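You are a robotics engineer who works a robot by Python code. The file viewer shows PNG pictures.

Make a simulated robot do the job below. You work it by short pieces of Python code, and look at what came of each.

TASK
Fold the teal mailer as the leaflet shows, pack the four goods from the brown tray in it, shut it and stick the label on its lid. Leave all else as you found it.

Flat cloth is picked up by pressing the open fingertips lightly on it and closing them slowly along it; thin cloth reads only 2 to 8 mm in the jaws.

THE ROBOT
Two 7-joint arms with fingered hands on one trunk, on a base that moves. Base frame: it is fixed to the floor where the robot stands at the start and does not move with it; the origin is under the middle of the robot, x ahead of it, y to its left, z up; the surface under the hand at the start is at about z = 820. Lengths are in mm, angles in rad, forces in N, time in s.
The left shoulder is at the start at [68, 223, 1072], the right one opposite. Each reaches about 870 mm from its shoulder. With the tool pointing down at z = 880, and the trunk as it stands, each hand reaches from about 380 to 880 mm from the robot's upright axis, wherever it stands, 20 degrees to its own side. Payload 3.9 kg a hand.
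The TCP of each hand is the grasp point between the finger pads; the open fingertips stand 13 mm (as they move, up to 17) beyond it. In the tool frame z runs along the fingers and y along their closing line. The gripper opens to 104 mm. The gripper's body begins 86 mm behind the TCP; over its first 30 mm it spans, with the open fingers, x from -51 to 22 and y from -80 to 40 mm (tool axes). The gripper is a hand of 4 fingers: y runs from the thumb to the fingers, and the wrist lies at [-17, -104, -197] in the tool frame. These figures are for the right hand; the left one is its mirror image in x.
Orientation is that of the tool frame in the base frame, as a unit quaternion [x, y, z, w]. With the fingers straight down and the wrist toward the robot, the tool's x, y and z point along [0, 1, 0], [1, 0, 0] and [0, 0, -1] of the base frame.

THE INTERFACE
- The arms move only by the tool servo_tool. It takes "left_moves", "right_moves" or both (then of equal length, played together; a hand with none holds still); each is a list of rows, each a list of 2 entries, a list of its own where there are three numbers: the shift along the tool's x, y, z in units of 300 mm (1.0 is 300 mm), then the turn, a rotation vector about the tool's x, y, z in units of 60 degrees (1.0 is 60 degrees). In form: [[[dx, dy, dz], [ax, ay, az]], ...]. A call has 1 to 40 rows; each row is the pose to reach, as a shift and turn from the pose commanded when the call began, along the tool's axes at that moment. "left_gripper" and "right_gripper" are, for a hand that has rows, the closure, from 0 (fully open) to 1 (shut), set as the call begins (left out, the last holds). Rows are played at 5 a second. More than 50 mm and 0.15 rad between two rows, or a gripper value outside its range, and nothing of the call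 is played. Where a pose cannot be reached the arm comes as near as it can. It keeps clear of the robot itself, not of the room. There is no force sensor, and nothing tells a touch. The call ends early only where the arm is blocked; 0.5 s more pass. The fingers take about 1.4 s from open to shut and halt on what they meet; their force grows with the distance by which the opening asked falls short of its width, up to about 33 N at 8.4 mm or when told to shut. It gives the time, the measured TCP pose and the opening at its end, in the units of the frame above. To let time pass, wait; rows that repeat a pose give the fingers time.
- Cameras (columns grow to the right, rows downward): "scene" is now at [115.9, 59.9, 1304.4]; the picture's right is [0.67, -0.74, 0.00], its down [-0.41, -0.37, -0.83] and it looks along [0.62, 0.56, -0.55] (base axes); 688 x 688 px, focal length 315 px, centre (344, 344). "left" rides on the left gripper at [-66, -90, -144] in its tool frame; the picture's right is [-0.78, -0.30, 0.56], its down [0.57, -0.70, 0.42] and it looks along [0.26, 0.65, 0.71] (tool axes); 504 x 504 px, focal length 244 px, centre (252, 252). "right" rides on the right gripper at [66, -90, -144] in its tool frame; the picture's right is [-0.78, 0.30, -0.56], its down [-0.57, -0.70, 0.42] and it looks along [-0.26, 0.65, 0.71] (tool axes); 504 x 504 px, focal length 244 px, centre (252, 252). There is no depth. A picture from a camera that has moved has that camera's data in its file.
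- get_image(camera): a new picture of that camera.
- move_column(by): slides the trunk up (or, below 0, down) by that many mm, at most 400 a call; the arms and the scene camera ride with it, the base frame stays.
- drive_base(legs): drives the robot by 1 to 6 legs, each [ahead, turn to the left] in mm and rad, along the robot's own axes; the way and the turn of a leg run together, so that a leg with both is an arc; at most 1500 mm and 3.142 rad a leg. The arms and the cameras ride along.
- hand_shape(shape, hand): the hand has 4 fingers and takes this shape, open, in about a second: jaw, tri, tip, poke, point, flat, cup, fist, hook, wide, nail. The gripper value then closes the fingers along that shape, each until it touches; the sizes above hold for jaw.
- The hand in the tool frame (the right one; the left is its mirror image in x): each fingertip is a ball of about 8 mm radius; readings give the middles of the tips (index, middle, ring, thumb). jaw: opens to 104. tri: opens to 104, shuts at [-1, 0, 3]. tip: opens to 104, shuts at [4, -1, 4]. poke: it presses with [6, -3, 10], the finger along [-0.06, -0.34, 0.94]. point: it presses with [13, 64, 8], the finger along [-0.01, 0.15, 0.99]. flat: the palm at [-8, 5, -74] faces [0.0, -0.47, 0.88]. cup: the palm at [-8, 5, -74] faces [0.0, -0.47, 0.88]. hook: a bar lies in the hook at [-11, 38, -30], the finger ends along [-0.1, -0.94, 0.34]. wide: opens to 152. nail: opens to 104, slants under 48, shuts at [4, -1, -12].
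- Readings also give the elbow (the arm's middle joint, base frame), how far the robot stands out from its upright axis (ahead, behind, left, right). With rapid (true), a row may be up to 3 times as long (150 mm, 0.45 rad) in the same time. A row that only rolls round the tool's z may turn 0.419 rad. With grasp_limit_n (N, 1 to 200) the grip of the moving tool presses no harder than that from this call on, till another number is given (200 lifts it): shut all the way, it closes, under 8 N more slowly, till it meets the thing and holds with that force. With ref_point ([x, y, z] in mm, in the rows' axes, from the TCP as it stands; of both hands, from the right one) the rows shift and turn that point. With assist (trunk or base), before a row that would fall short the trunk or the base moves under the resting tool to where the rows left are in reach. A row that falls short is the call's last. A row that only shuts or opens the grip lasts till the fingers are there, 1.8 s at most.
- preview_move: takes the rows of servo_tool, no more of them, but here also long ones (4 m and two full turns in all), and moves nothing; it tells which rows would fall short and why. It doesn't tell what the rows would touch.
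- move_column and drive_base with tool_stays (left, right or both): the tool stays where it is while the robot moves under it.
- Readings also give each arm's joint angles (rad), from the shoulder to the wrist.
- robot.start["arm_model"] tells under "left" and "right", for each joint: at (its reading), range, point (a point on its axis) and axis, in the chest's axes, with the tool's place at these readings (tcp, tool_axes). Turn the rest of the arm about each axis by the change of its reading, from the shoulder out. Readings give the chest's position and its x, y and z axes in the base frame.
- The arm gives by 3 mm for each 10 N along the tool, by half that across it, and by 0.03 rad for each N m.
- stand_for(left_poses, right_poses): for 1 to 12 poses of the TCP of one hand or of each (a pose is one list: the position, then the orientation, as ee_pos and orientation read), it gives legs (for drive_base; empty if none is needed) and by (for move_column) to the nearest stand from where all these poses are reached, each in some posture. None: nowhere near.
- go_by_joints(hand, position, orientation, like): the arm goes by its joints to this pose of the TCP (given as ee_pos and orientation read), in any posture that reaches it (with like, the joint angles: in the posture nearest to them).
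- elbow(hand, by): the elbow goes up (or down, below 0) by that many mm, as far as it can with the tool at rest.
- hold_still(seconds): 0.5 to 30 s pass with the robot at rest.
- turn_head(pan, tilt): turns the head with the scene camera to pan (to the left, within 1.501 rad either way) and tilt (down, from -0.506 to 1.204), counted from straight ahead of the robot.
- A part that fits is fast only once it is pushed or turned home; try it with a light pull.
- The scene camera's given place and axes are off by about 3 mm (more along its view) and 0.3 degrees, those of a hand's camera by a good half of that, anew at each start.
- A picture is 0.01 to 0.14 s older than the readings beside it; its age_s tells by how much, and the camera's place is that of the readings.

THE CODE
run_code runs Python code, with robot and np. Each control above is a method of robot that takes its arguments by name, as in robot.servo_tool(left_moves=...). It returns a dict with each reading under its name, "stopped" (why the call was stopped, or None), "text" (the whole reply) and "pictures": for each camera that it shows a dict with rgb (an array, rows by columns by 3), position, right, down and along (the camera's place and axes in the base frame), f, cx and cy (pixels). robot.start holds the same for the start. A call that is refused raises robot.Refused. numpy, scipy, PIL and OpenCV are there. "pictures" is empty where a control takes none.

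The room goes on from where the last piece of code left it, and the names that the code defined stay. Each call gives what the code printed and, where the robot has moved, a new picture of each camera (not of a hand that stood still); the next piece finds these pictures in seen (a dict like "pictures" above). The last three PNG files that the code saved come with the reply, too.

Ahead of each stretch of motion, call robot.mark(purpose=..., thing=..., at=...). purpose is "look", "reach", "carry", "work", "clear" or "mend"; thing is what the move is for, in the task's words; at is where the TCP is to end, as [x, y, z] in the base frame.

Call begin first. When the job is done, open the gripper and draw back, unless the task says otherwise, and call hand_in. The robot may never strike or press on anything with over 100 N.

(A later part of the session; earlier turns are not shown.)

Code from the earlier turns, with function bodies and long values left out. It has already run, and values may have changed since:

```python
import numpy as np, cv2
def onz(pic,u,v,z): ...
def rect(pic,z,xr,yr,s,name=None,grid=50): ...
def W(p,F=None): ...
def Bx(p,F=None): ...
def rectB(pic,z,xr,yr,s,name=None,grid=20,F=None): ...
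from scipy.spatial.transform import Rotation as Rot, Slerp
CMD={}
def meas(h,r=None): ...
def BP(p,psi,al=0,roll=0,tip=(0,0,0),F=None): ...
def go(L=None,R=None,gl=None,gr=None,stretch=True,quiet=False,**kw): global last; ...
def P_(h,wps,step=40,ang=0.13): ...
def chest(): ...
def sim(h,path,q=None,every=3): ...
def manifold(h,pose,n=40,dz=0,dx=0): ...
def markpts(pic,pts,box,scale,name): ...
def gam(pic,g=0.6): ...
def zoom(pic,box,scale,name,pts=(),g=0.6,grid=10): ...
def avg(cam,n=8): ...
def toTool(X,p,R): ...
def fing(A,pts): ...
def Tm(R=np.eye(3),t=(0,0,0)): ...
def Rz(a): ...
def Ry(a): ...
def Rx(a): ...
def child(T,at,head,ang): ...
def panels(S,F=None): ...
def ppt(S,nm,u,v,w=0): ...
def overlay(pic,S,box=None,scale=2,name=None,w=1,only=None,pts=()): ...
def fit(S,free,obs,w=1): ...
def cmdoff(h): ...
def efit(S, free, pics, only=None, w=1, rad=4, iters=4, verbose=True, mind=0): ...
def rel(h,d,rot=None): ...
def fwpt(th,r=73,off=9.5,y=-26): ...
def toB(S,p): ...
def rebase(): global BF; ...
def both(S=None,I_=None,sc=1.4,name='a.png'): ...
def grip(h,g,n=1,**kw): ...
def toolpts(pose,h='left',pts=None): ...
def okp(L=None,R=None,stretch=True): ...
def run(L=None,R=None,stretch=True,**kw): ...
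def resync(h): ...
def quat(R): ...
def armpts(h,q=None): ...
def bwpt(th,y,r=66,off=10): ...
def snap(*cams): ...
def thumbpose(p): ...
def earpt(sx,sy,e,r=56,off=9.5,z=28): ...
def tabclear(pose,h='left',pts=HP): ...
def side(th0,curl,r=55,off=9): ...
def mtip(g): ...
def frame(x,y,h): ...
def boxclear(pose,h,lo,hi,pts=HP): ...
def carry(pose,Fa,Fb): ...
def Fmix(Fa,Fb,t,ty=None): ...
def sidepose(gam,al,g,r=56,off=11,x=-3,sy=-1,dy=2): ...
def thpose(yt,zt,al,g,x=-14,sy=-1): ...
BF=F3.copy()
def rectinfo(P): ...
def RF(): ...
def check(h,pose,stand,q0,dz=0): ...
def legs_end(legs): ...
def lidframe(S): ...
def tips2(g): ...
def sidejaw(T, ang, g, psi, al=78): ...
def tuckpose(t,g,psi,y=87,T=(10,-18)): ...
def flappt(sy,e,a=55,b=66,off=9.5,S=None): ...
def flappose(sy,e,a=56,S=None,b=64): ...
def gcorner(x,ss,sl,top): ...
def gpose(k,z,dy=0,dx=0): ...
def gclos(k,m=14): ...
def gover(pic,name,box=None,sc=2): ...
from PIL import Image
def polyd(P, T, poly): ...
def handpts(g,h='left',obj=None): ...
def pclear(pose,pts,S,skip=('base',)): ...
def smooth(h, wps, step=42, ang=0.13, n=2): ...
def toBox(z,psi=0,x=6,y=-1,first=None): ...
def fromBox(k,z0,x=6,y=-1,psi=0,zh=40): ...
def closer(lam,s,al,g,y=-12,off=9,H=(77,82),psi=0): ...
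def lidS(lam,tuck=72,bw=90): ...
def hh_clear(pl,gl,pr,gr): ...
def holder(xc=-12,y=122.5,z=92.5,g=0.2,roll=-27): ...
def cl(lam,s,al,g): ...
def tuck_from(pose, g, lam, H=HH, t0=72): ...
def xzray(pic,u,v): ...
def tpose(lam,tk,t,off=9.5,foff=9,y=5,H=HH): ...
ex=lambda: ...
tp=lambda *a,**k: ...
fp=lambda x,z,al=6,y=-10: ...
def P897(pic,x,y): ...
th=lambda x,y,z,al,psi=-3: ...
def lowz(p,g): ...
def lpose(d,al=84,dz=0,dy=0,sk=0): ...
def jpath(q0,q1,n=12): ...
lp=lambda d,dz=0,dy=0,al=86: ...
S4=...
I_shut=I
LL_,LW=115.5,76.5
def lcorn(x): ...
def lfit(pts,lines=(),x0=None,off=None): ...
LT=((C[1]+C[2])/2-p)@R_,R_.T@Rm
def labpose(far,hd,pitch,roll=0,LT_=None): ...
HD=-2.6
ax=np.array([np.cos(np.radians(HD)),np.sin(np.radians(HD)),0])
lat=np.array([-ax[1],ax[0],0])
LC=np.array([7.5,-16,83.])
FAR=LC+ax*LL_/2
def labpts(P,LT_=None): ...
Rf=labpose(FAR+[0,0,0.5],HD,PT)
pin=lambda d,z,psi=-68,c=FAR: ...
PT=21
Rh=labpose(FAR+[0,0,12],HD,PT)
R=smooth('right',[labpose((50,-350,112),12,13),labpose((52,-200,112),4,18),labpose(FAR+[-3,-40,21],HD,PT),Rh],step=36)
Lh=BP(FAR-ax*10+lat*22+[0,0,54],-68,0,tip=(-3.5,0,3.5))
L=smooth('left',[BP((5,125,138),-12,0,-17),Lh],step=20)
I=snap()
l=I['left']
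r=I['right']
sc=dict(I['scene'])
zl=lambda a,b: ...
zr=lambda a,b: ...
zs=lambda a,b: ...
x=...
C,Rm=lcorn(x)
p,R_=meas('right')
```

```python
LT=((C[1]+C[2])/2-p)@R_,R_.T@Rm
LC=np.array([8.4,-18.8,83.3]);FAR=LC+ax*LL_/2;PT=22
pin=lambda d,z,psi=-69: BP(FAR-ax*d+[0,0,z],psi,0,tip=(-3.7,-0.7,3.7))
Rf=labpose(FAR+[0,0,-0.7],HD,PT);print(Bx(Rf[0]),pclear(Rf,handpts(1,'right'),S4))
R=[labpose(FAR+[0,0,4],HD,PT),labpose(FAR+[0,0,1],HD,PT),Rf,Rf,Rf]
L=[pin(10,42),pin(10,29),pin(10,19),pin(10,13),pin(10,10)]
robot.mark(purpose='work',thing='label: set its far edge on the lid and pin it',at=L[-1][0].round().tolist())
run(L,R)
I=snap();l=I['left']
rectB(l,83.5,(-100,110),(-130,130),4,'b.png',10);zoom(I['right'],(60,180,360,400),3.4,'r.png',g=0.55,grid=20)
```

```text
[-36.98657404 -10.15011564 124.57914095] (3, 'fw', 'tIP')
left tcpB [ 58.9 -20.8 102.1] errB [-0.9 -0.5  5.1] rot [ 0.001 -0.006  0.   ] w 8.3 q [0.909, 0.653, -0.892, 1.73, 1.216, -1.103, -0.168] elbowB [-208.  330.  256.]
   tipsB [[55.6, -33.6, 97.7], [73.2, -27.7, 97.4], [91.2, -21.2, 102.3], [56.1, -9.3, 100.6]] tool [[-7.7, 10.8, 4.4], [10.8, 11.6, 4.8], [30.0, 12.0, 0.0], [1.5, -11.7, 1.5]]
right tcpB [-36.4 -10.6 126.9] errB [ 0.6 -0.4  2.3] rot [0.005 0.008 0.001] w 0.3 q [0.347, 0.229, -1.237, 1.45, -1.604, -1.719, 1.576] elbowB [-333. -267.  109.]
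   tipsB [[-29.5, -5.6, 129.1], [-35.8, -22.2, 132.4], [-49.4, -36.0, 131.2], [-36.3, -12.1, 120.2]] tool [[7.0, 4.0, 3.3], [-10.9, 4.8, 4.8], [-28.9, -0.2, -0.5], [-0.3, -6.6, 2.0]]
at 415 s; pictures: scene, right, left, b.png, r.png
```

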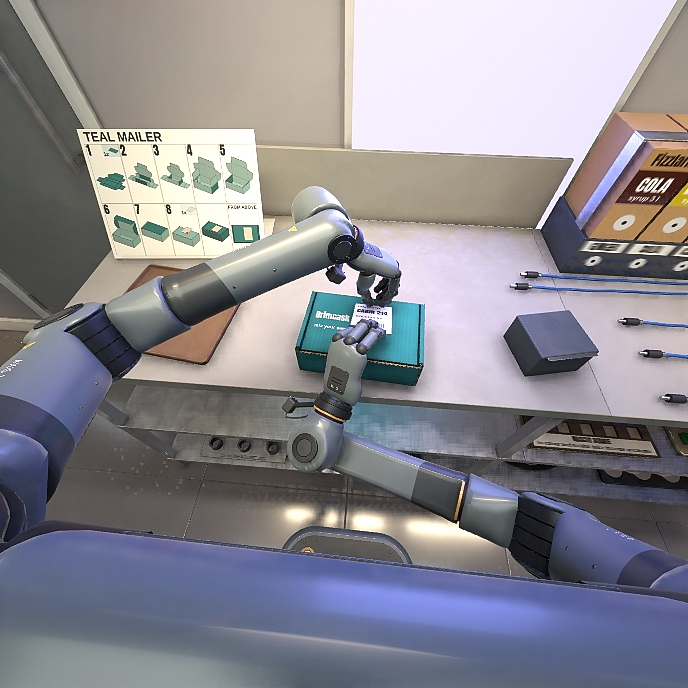

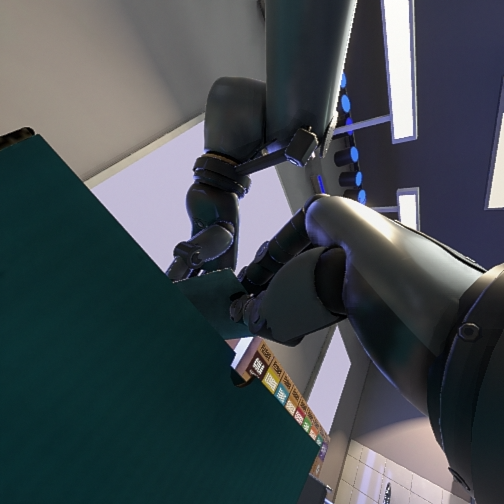

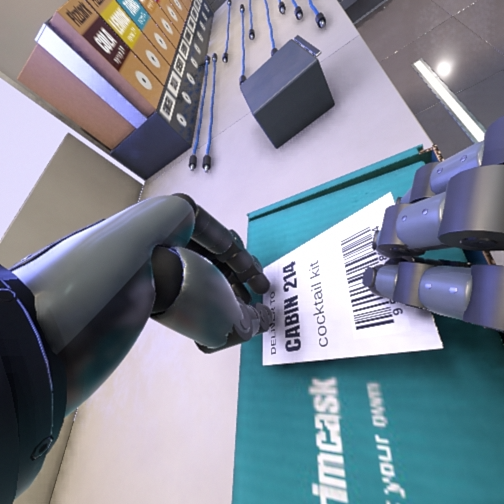

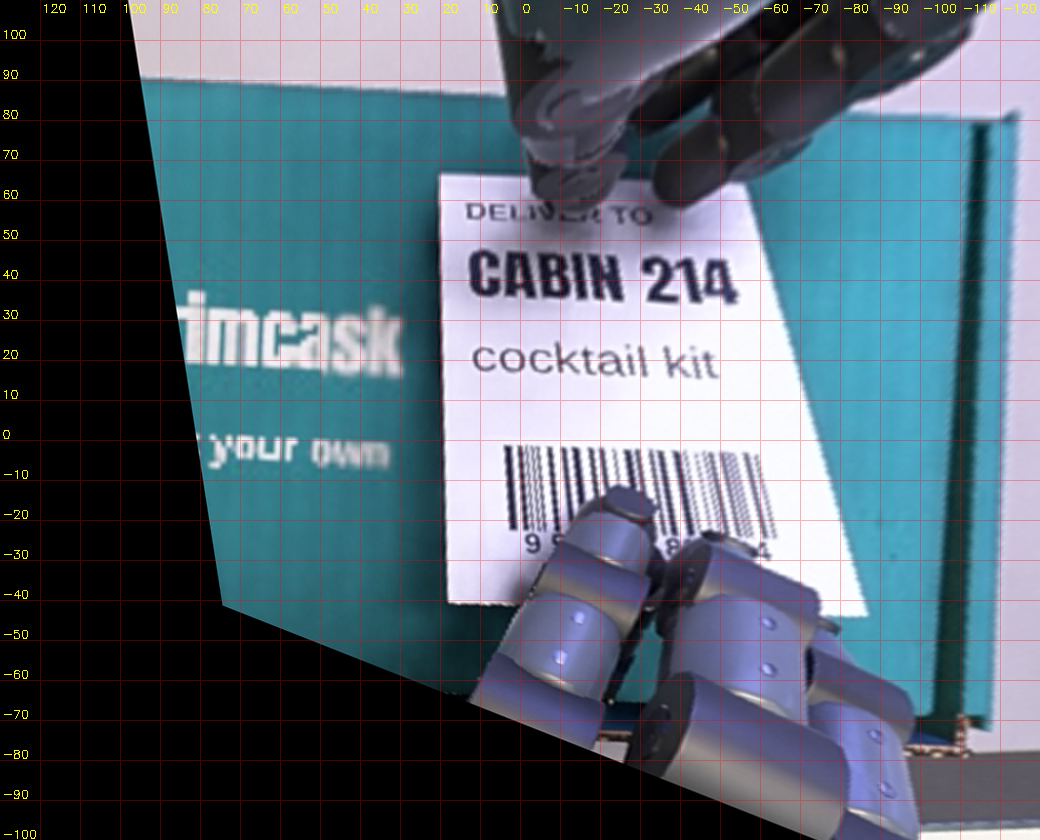

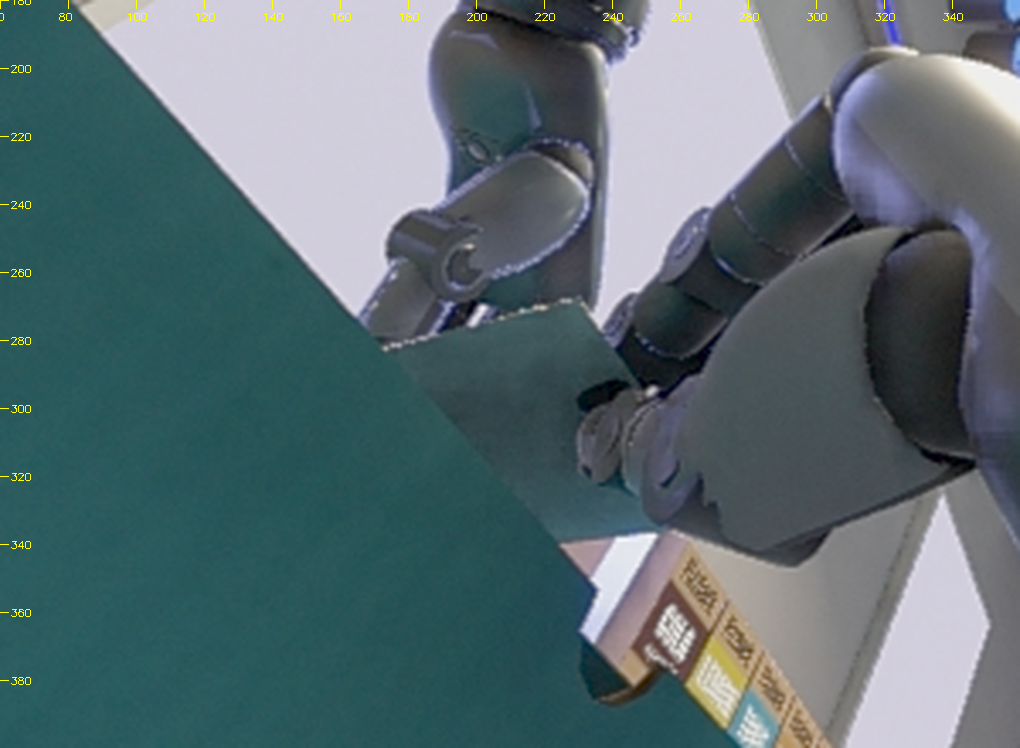

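```python
R=[rel('right',d) for d in ((-1,0,3),(-8,2,2),(-18,6,-1),(-30,10,-4),(-46,15,-5),(-68,20,0))]
L=[pin(10,z) for z in (9.5,9,8,7,6.5,6.5)]
robot.mark(purpose='clear',thing='label',at=R[-1][0].round().tolist())
run(L,R,gr=0.76)
I=snap();l=I['left']
rectB(l,83.5,(-100,110),(-130,130),4,'b.png',10)
```

```text
left tcpB [ 57.8 -20.4  96.6] errB [-2.  -0.1  3.1] rot [ 0.004 -0.001  0.   ] w 8.1 q [0.902, 0.653, -0.895, 1.728, 1.215, -1.098, -0.171] elbowB [-205.  334.  258.]
   tipsB [[54.5, -33.2, 92.1], [72.0, -27.4, 91.8], [90.1, -20.9, 96.6], [51.5, -8.8, 92.9]] tool [[-7.7, 10.8, 4.4], [10.8, 11.6, 4.8], [30.0, 12.0, 0.0], [-1.7, -13.1, 3.7]]
right tcpB [-104.1    9.2  126.3] errB [ 0.9 -0.7  1.7] rot [ 0.006  0.007 -0.001] w 27.1 q [0.265, 0.188, -1.332, 1.503, -1.7, -1.808, 1.499] elbowB [-359. -257.   99.]
   tipsB [[-91.9, 16.5, 143.4], [-100.9, -1.5, 146.5], [-113.0, -16.8, 150.6], [-107.1, 7.3, 105.2]] tool [[9.2, 19.8, 4.1], [-11.2, 19.8, 4.0], [-30.6, 20.1, -0.3], [0.2, -21.3, 2.0]]
at 417 s; pictures: scene, right, left, b.png
```

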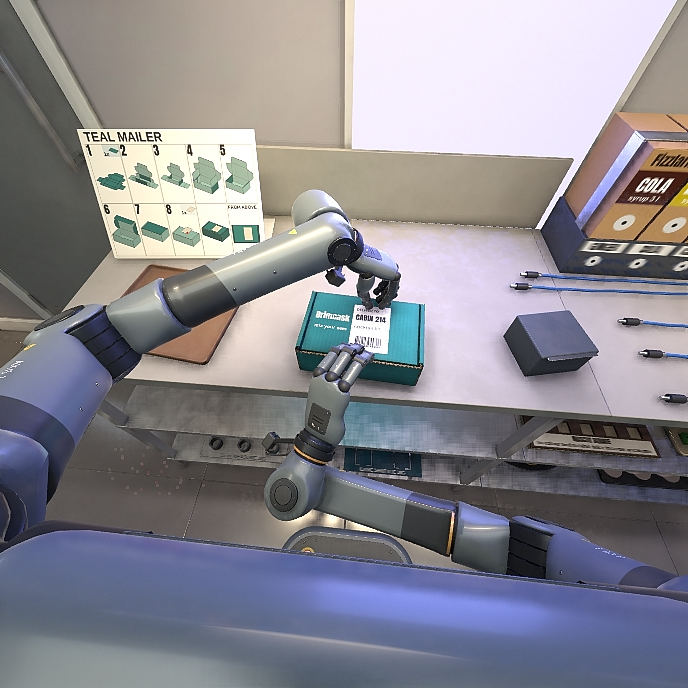

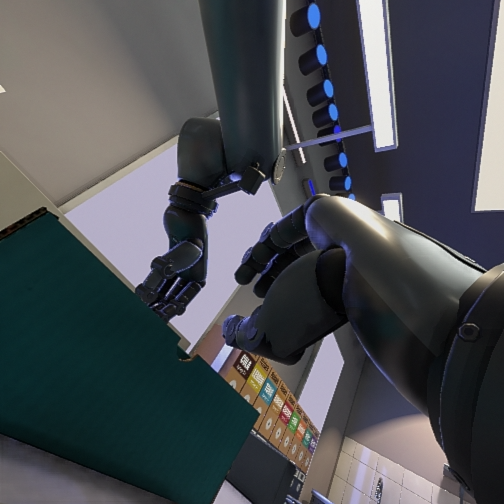

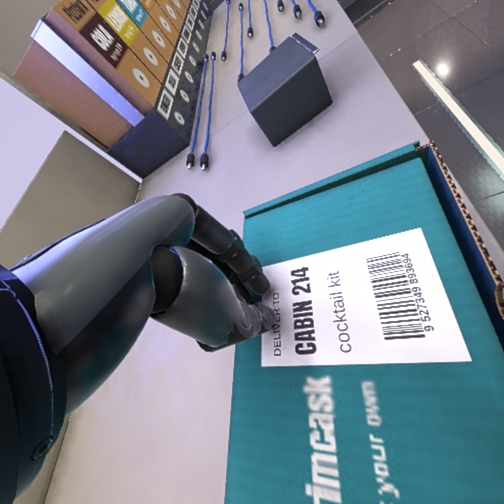

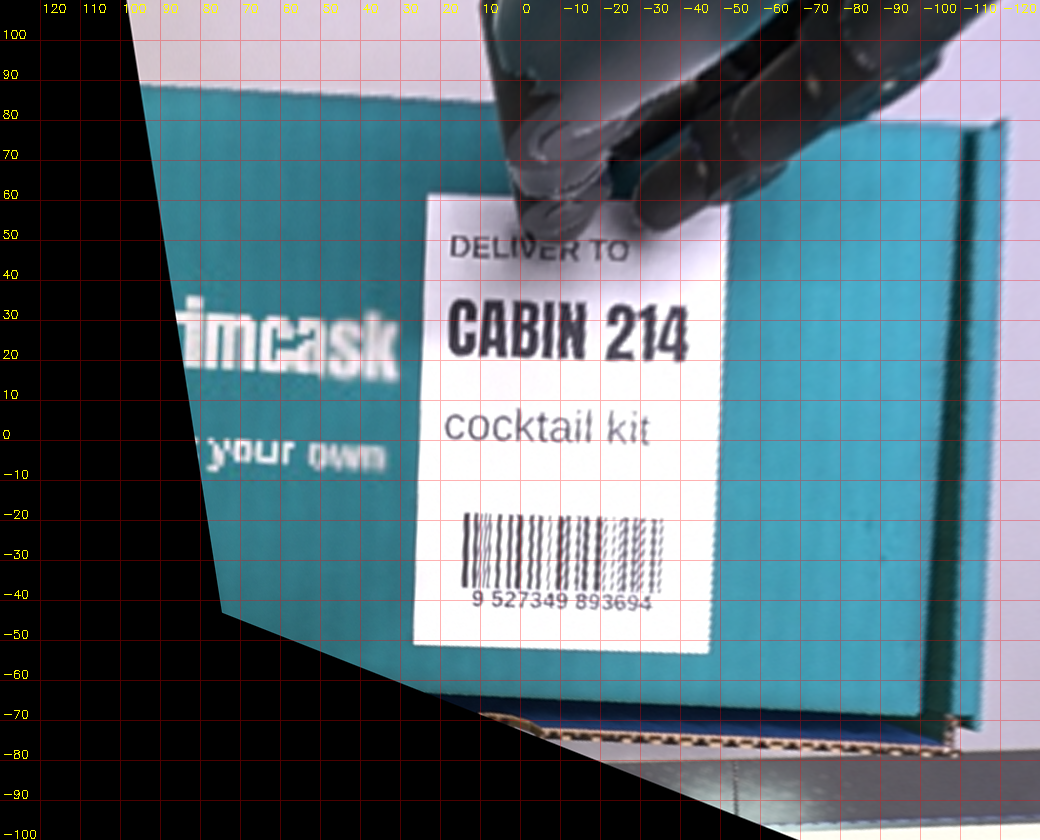

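```python
I_flat=I
pz=lambda d,z,dx=0,dy=0: BP(FAR-ax*(d-dx)+lat*(3+dy)+[0,0,z],-69,0,tip=(-3.7,-0.7,3.7))
L=[pz(14,15),pz(36,21),pz(60,15),pz(63,8),pz(63,4),pz(63,4),pz(63,6,2,-1),pz(63,6,5,-2.5),pz(63,6,7,-3.5)]
Rrest=BP((-140,-225,165),-10,55)
R=P_('right',[Rrest],step=28)
print(len(R),min(pclear(P,handpts(0,'right'),S4) for P in R),min(hh_clear(pz(63,4),.93,P,0) for P in R))
robot.mark(purpose='work',thing='label: press it onto the lid',at=L[4][0].round().tolist())
run(L,R,gr=0.0)
I=snap();l=I['left']
rectB(l,83.5,(-100,110),(-130,130),4,'b.png',10)
```

```text
9 (42, 'fw', 'ttip') (24, 'cam', 'iDIP')
right hand would fall short: row 9 (row 9: the arm would meet the robot's body; short by 25.0 mm and 0.052 rad; another posture of the arm reaches the last pose; with assist the robot looks for a place from which the rows are in reach)
left fingertips at the last pose, as now bent (base frame): [[615.0, 423.0, 910.0], [633.0, 426.0, 910.0], [652.0, 431.0, 914.0], [615.0, 448.0, 911.0]]
right fingertips at the last pose, as now bent (base frame): [[462.0, 253.0, 1000.0], [456.0, 233.0, 1000.0], [447.0, 215.0, 1002.0], [435.0, 251.0, 967.0]]
Traceback (most recent call last):
  File "code214", line 8, in <module>
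    run(L,R,gr=0.0)
    ~~~^^^^^^^^^^^^
  File "code70", line 9, in run
    assert okp(L,R,stretch),'preview failed'
           ~~~^^^^^^^^^^^^^
AssertionError: preview failed
at 417 s; pictures: scene
```

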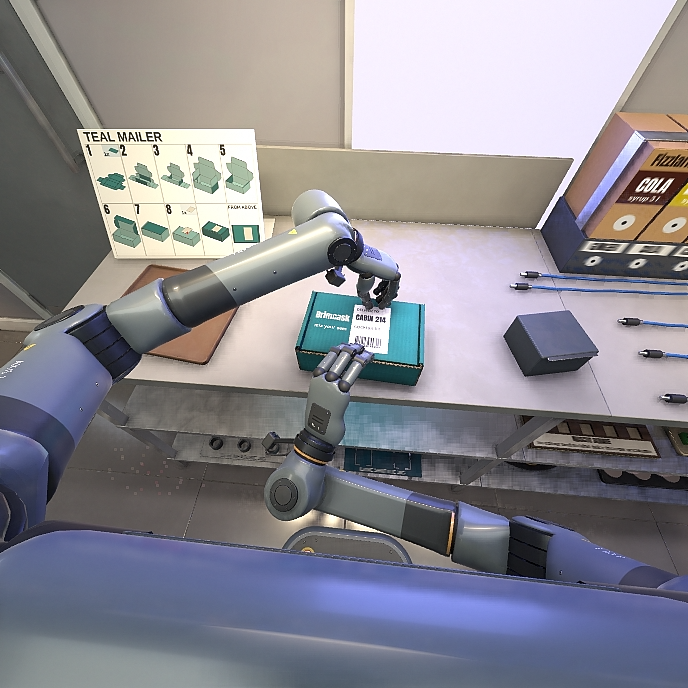

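```python
Rrest=BP((-118,-200,155),-18,70)
R=P_('right',[Rrest],step=24)
print(len(R),min(pclear(P,handpts(0,'right'),S4) for P in R),min(hh_clear(a,.93,b,0) for a,b in zip(L,R)))
assert min(pclear(P,handpts(0.3,'right'),S4) for P in R)[0]>8
run(L,R,gr=0.3)
I=snap();l=I['left']
rectB(l,83.5,(-100,110),(-130,130),4,'b.png',10)
```

```text
9 (38, 'fw', 'ttip') (55, 'cam', 'iDIP')
left tcpB [ 12.3 -18.8  95.9] errB [-1.5 -0.1  2.9] rot [ 0.003 -0.003  0.   ] w 8.1 q [0.827, 0.735, -0.913, 1.927, 1.148, -1.093, -0.056] elbowB [-226.  360.  252.]
   tipsB [[9.0, -32.8, 91.8], [26.3, -25.1, 92.0], [44.6, -19.2, 96.0], [7.3, -7.6, 92.8]] tool [[-8.1, 11.9, 4.0], [10.8, 10.9, 3.9], [30.0, 12.0, 0.0], [-0.7, -12.2, 3.1]]
right tcpB [-118.4 -198.1  156.6] errB [-0.4  1.9  1.6] rot [0.006 0.003 0.005] w 69.9 q [0.002, 1.012, -1.171, 2.215, -1.494, -1.655, 1.874] elbowB [-432. -467.  202.]
   tipsB [[-97.6, -193.9, 195.2], [-103.6, -214.5, 196.1], [-115.1, -234.6, 198.2], [-130.7, -193.4, 112.9]] tool [[10.6, 42.6, 4.0], [-10.9, 43.7, 4.2], [-33.5, 44.1, -1.1], [0.5, -45.6, 2.8]]
at 419 s; pictures: scene, right, left, b.png
```

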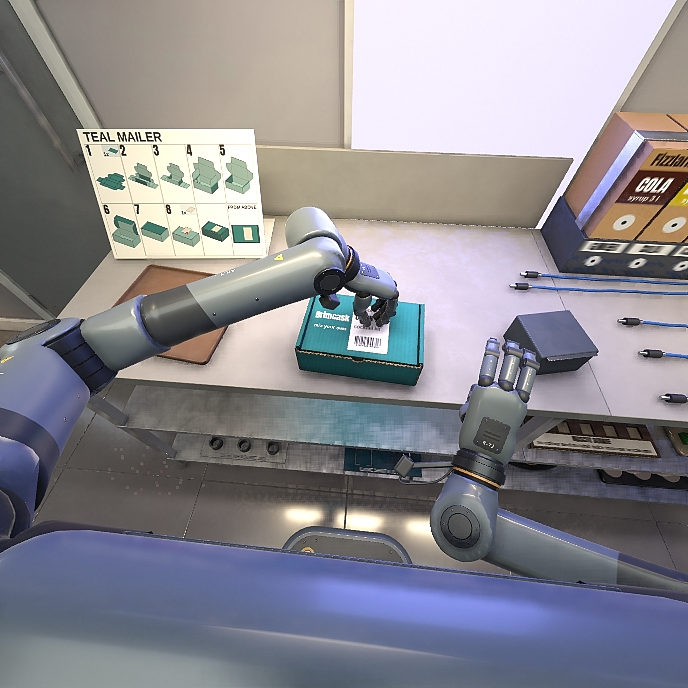

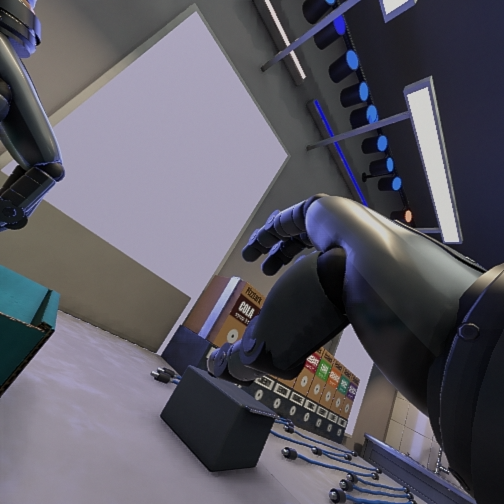

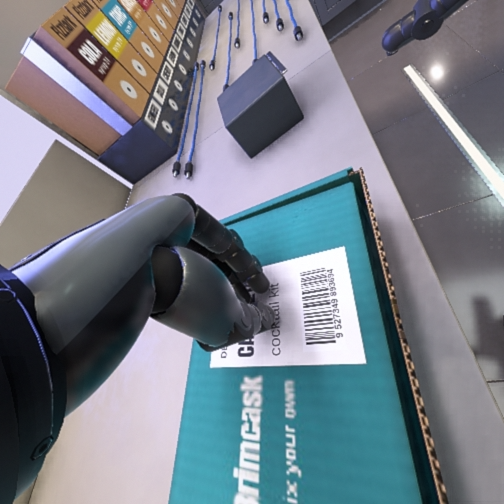

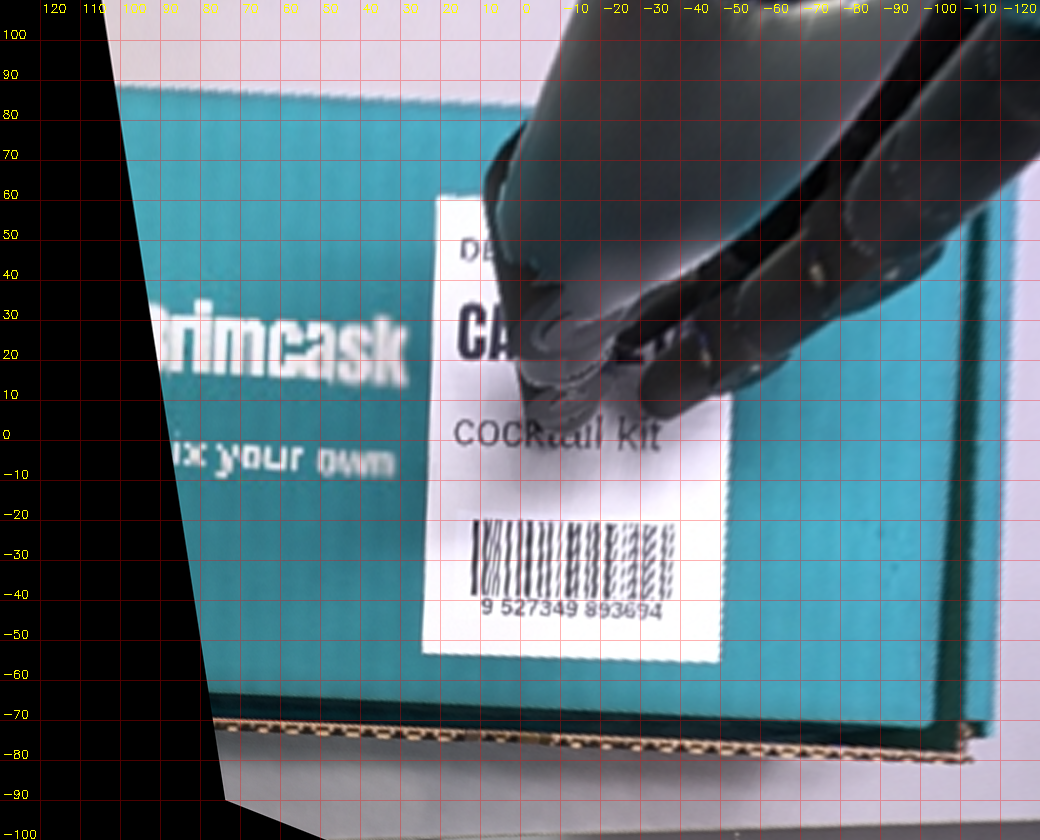

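```python
L=[pz(60,15),pz(80,20),pz(102,14),pz(105,7),pz(105,3),pz(105,3)]
robot.mark(purpose='work',thing='label: press its front end onto the lid',at=L[-1][0].round().tolist())
run(L)
Lrest=BP((-45,215,175),-40,10)
L=[pz(105,12)]+smooth('left',[pz(105,50),BP((-45,100,165),-58,5),Lrest],step=36)
print(min(pclear(P,handpts(0),S4) for P in L[2:]))
robot.mark(purpose='clear',thing='teal mailer, shut and labelled',at=Lrest[0].round().tolist())
run(L[:2],quiet=True)
run(L[2:],[CMD['right']]*len(L[2:]),gl=0.0,gr=0.0)
I=snap()
zoom(I['scene'],(280,270,440,400),6,'c.png',g=0.9,grid=0);zoom(I['left'],(200,0,504,504),2,'l.png',g=0.8,grid=0)
rectB(I['scene'],83,(-100,110),(-140,140),4,'b.png',10)
```

```text
left tcpB [-35.2 -13.6  93.2] errB [-0.3 -0.6  3.2] rot [ 0.003 -0.005  0.002] w 8.4 q [0.737, 0.808, -0.916, 2.114, 1.065, -1.096, 0.038] elbowB [-252.  381.  243.]
   tipsB [[-38.5, -27.6, 89.1], [-21.2, -19.8, 89.4], [-2.9, -13.9, 93.4], [-38.7, -2.5, 90.0]] tool [[-8.1, 11.9, 4.0], [10.8, 10.9, 3.9], [30.0, 12.0, 0.0], [0.7, -11.6, 3.2]]
(50, 'fw', 'ttip')
left tcpB [-46.1 214.5 175.5] errB [-1.1 -0.5  0.5] rot [-0.    -0.004 -0.002] w 96.0 q [-0.105, 1.511, -0.023, 2.428, 1.314, -0.717, 0.171] elbowB [-440.  500.  359.]
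   tipsB [[-10.6, 168.3, 183.1], [5.9, 185.0, 182.6], [21.4, 203.1, 185.5], [-90.7, 251.7, 163.4]] tool [[-12.4, 57.4, 2.6], [11.0, 59.1, 3.4], [34.8, 59.8, 0.7], [-0.3, -59.3, 1.6]]
right tcpB [-117.3 -198.6  156.3] errB [0.7 1.4 1.3] rot [0.006 0.003 0.001] w 99.7 q [0.0, 1.007, -1.173, 2.21, -1.499, -1.658, 1.874] elbowB [-432. -468.  203.]
   tipsB [[-91.8, -194.2, 210.4], [-97.6, -216.7, 211.4], [-109.4, -238.5, 211.5], [-136.2, -191.9, 99.2]] tool [[12.3, 58.6, 2.8], [-10.9, 60.2, 3.7], [-35.3, 58.8, -0.6], [0.3, -60.5, 0.9]]
at 424 s; pictures: scene, right, left, c.png, l.png, b.png
```

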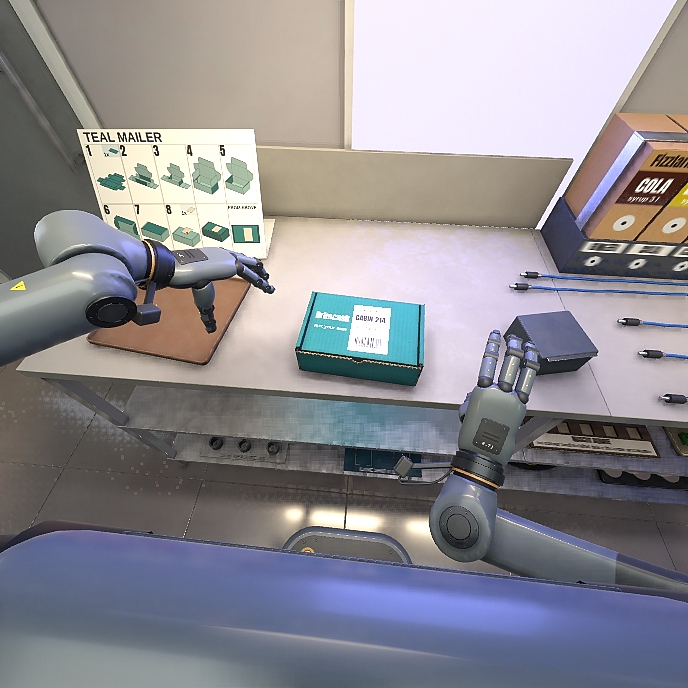

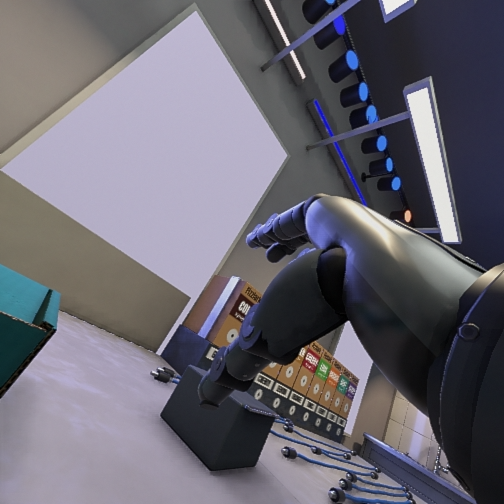

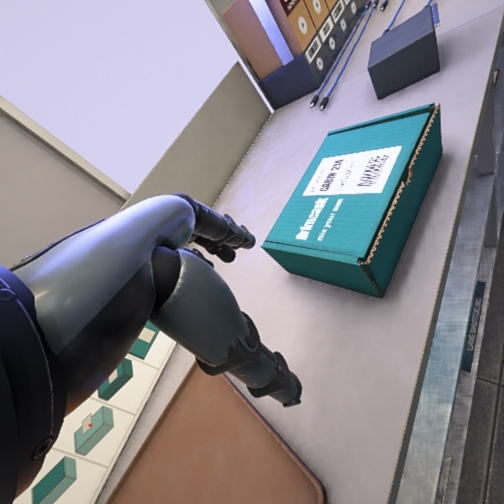

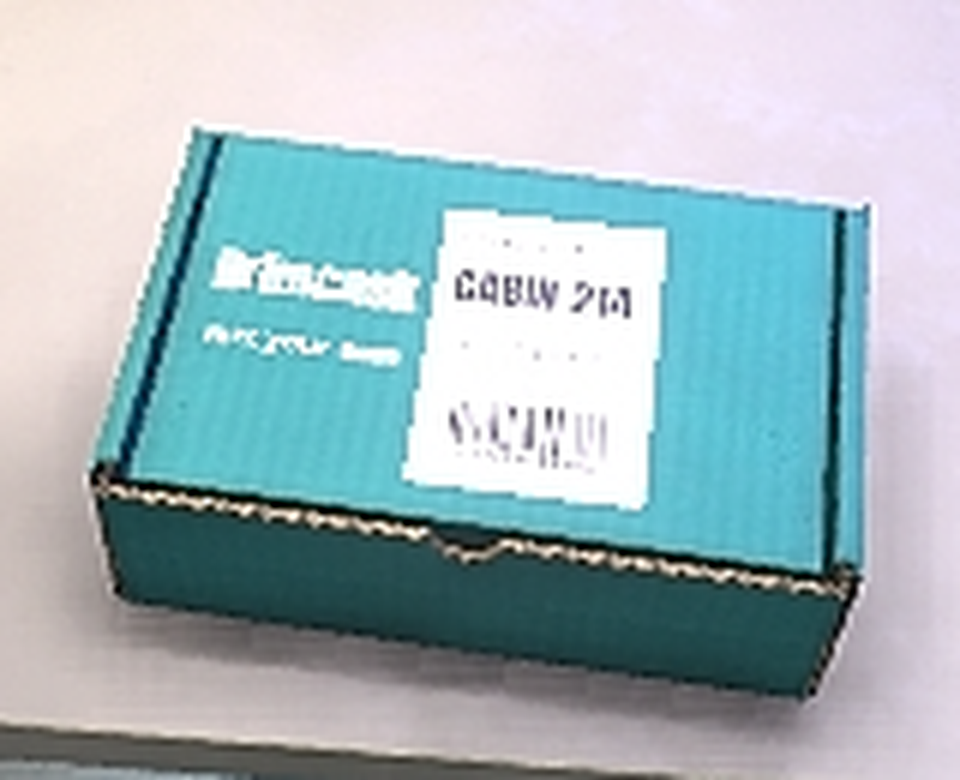

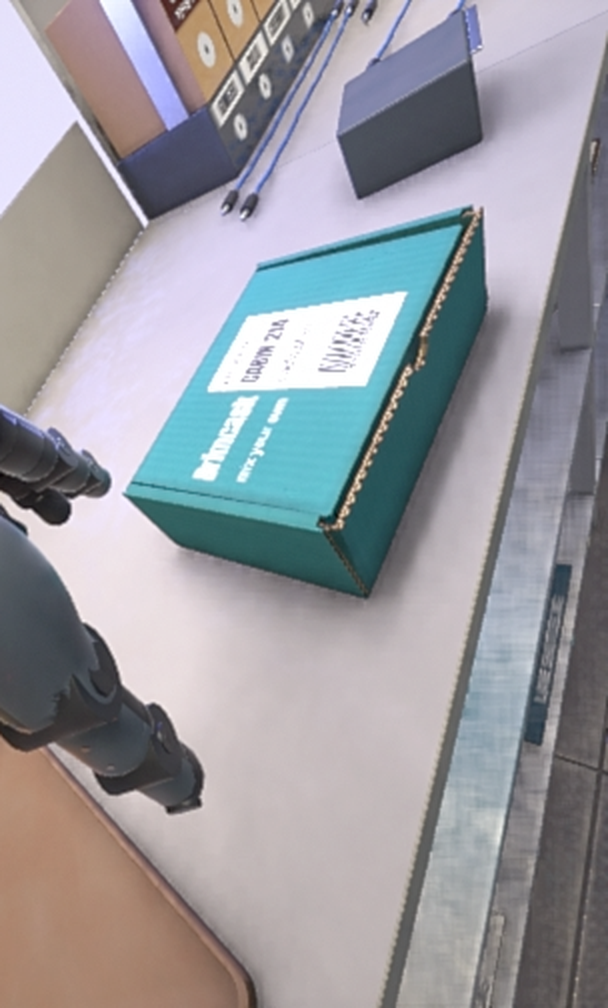

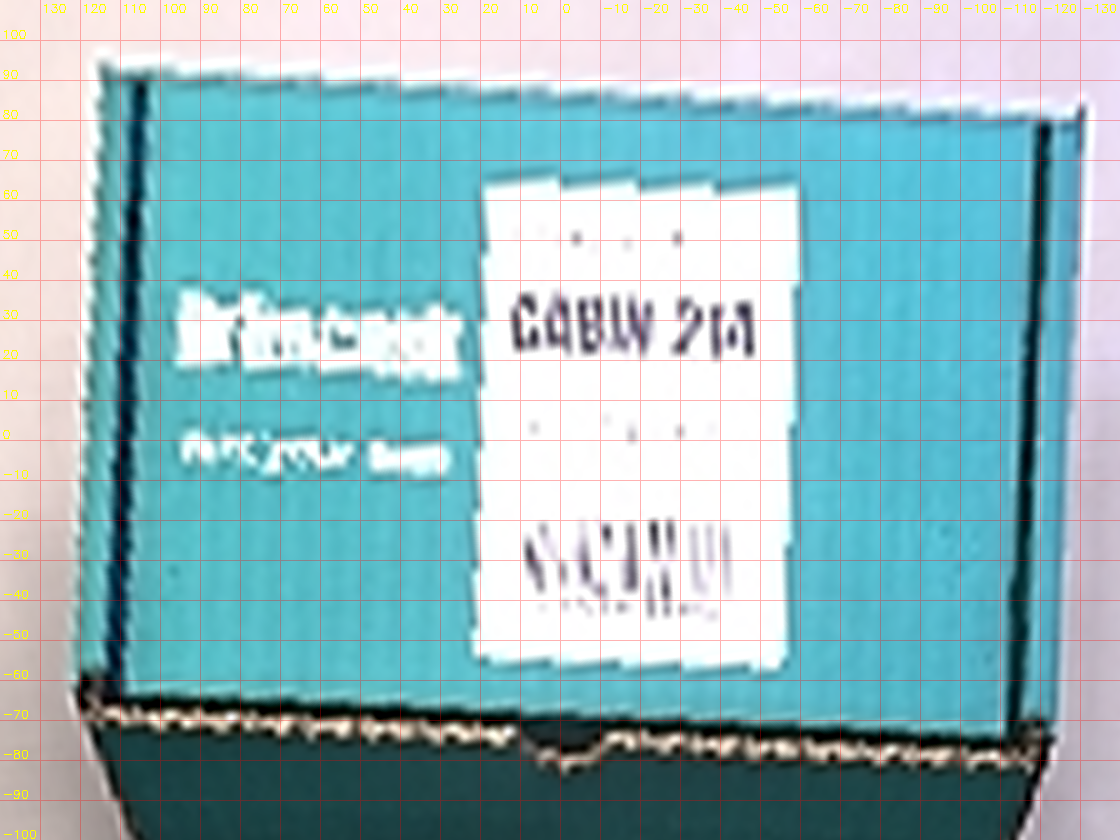

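```python
s0=robot.start['pictures']['scene']
a=rect(s0,825,(440,1000),(-150,1200),0.8,None,50);b=rect(I_shut['scene'],825,(440,1000),(-150,1200),0.8,None,50);c=rect(I['scene'],825,(440,1000),(-150,1200),0.8,None,50)
Image.fromarray(np.vstack([a,b,c])).save('b.png')
```

```text
at 424 s; pictures: b.png
```

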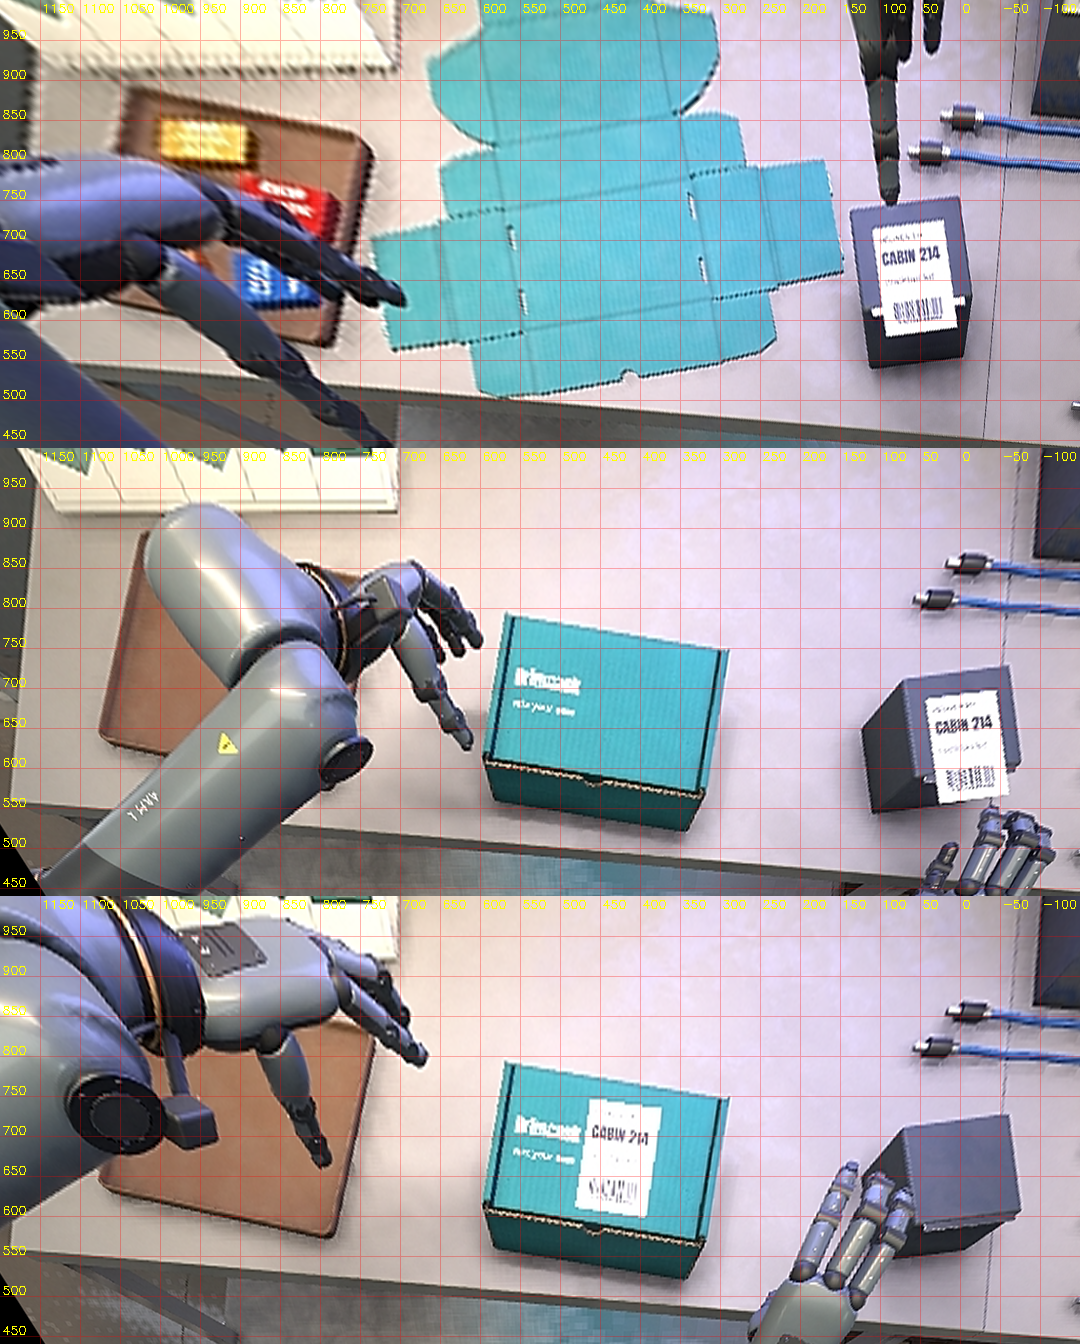

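Request:
hand_in()

```text
Handed in.
```

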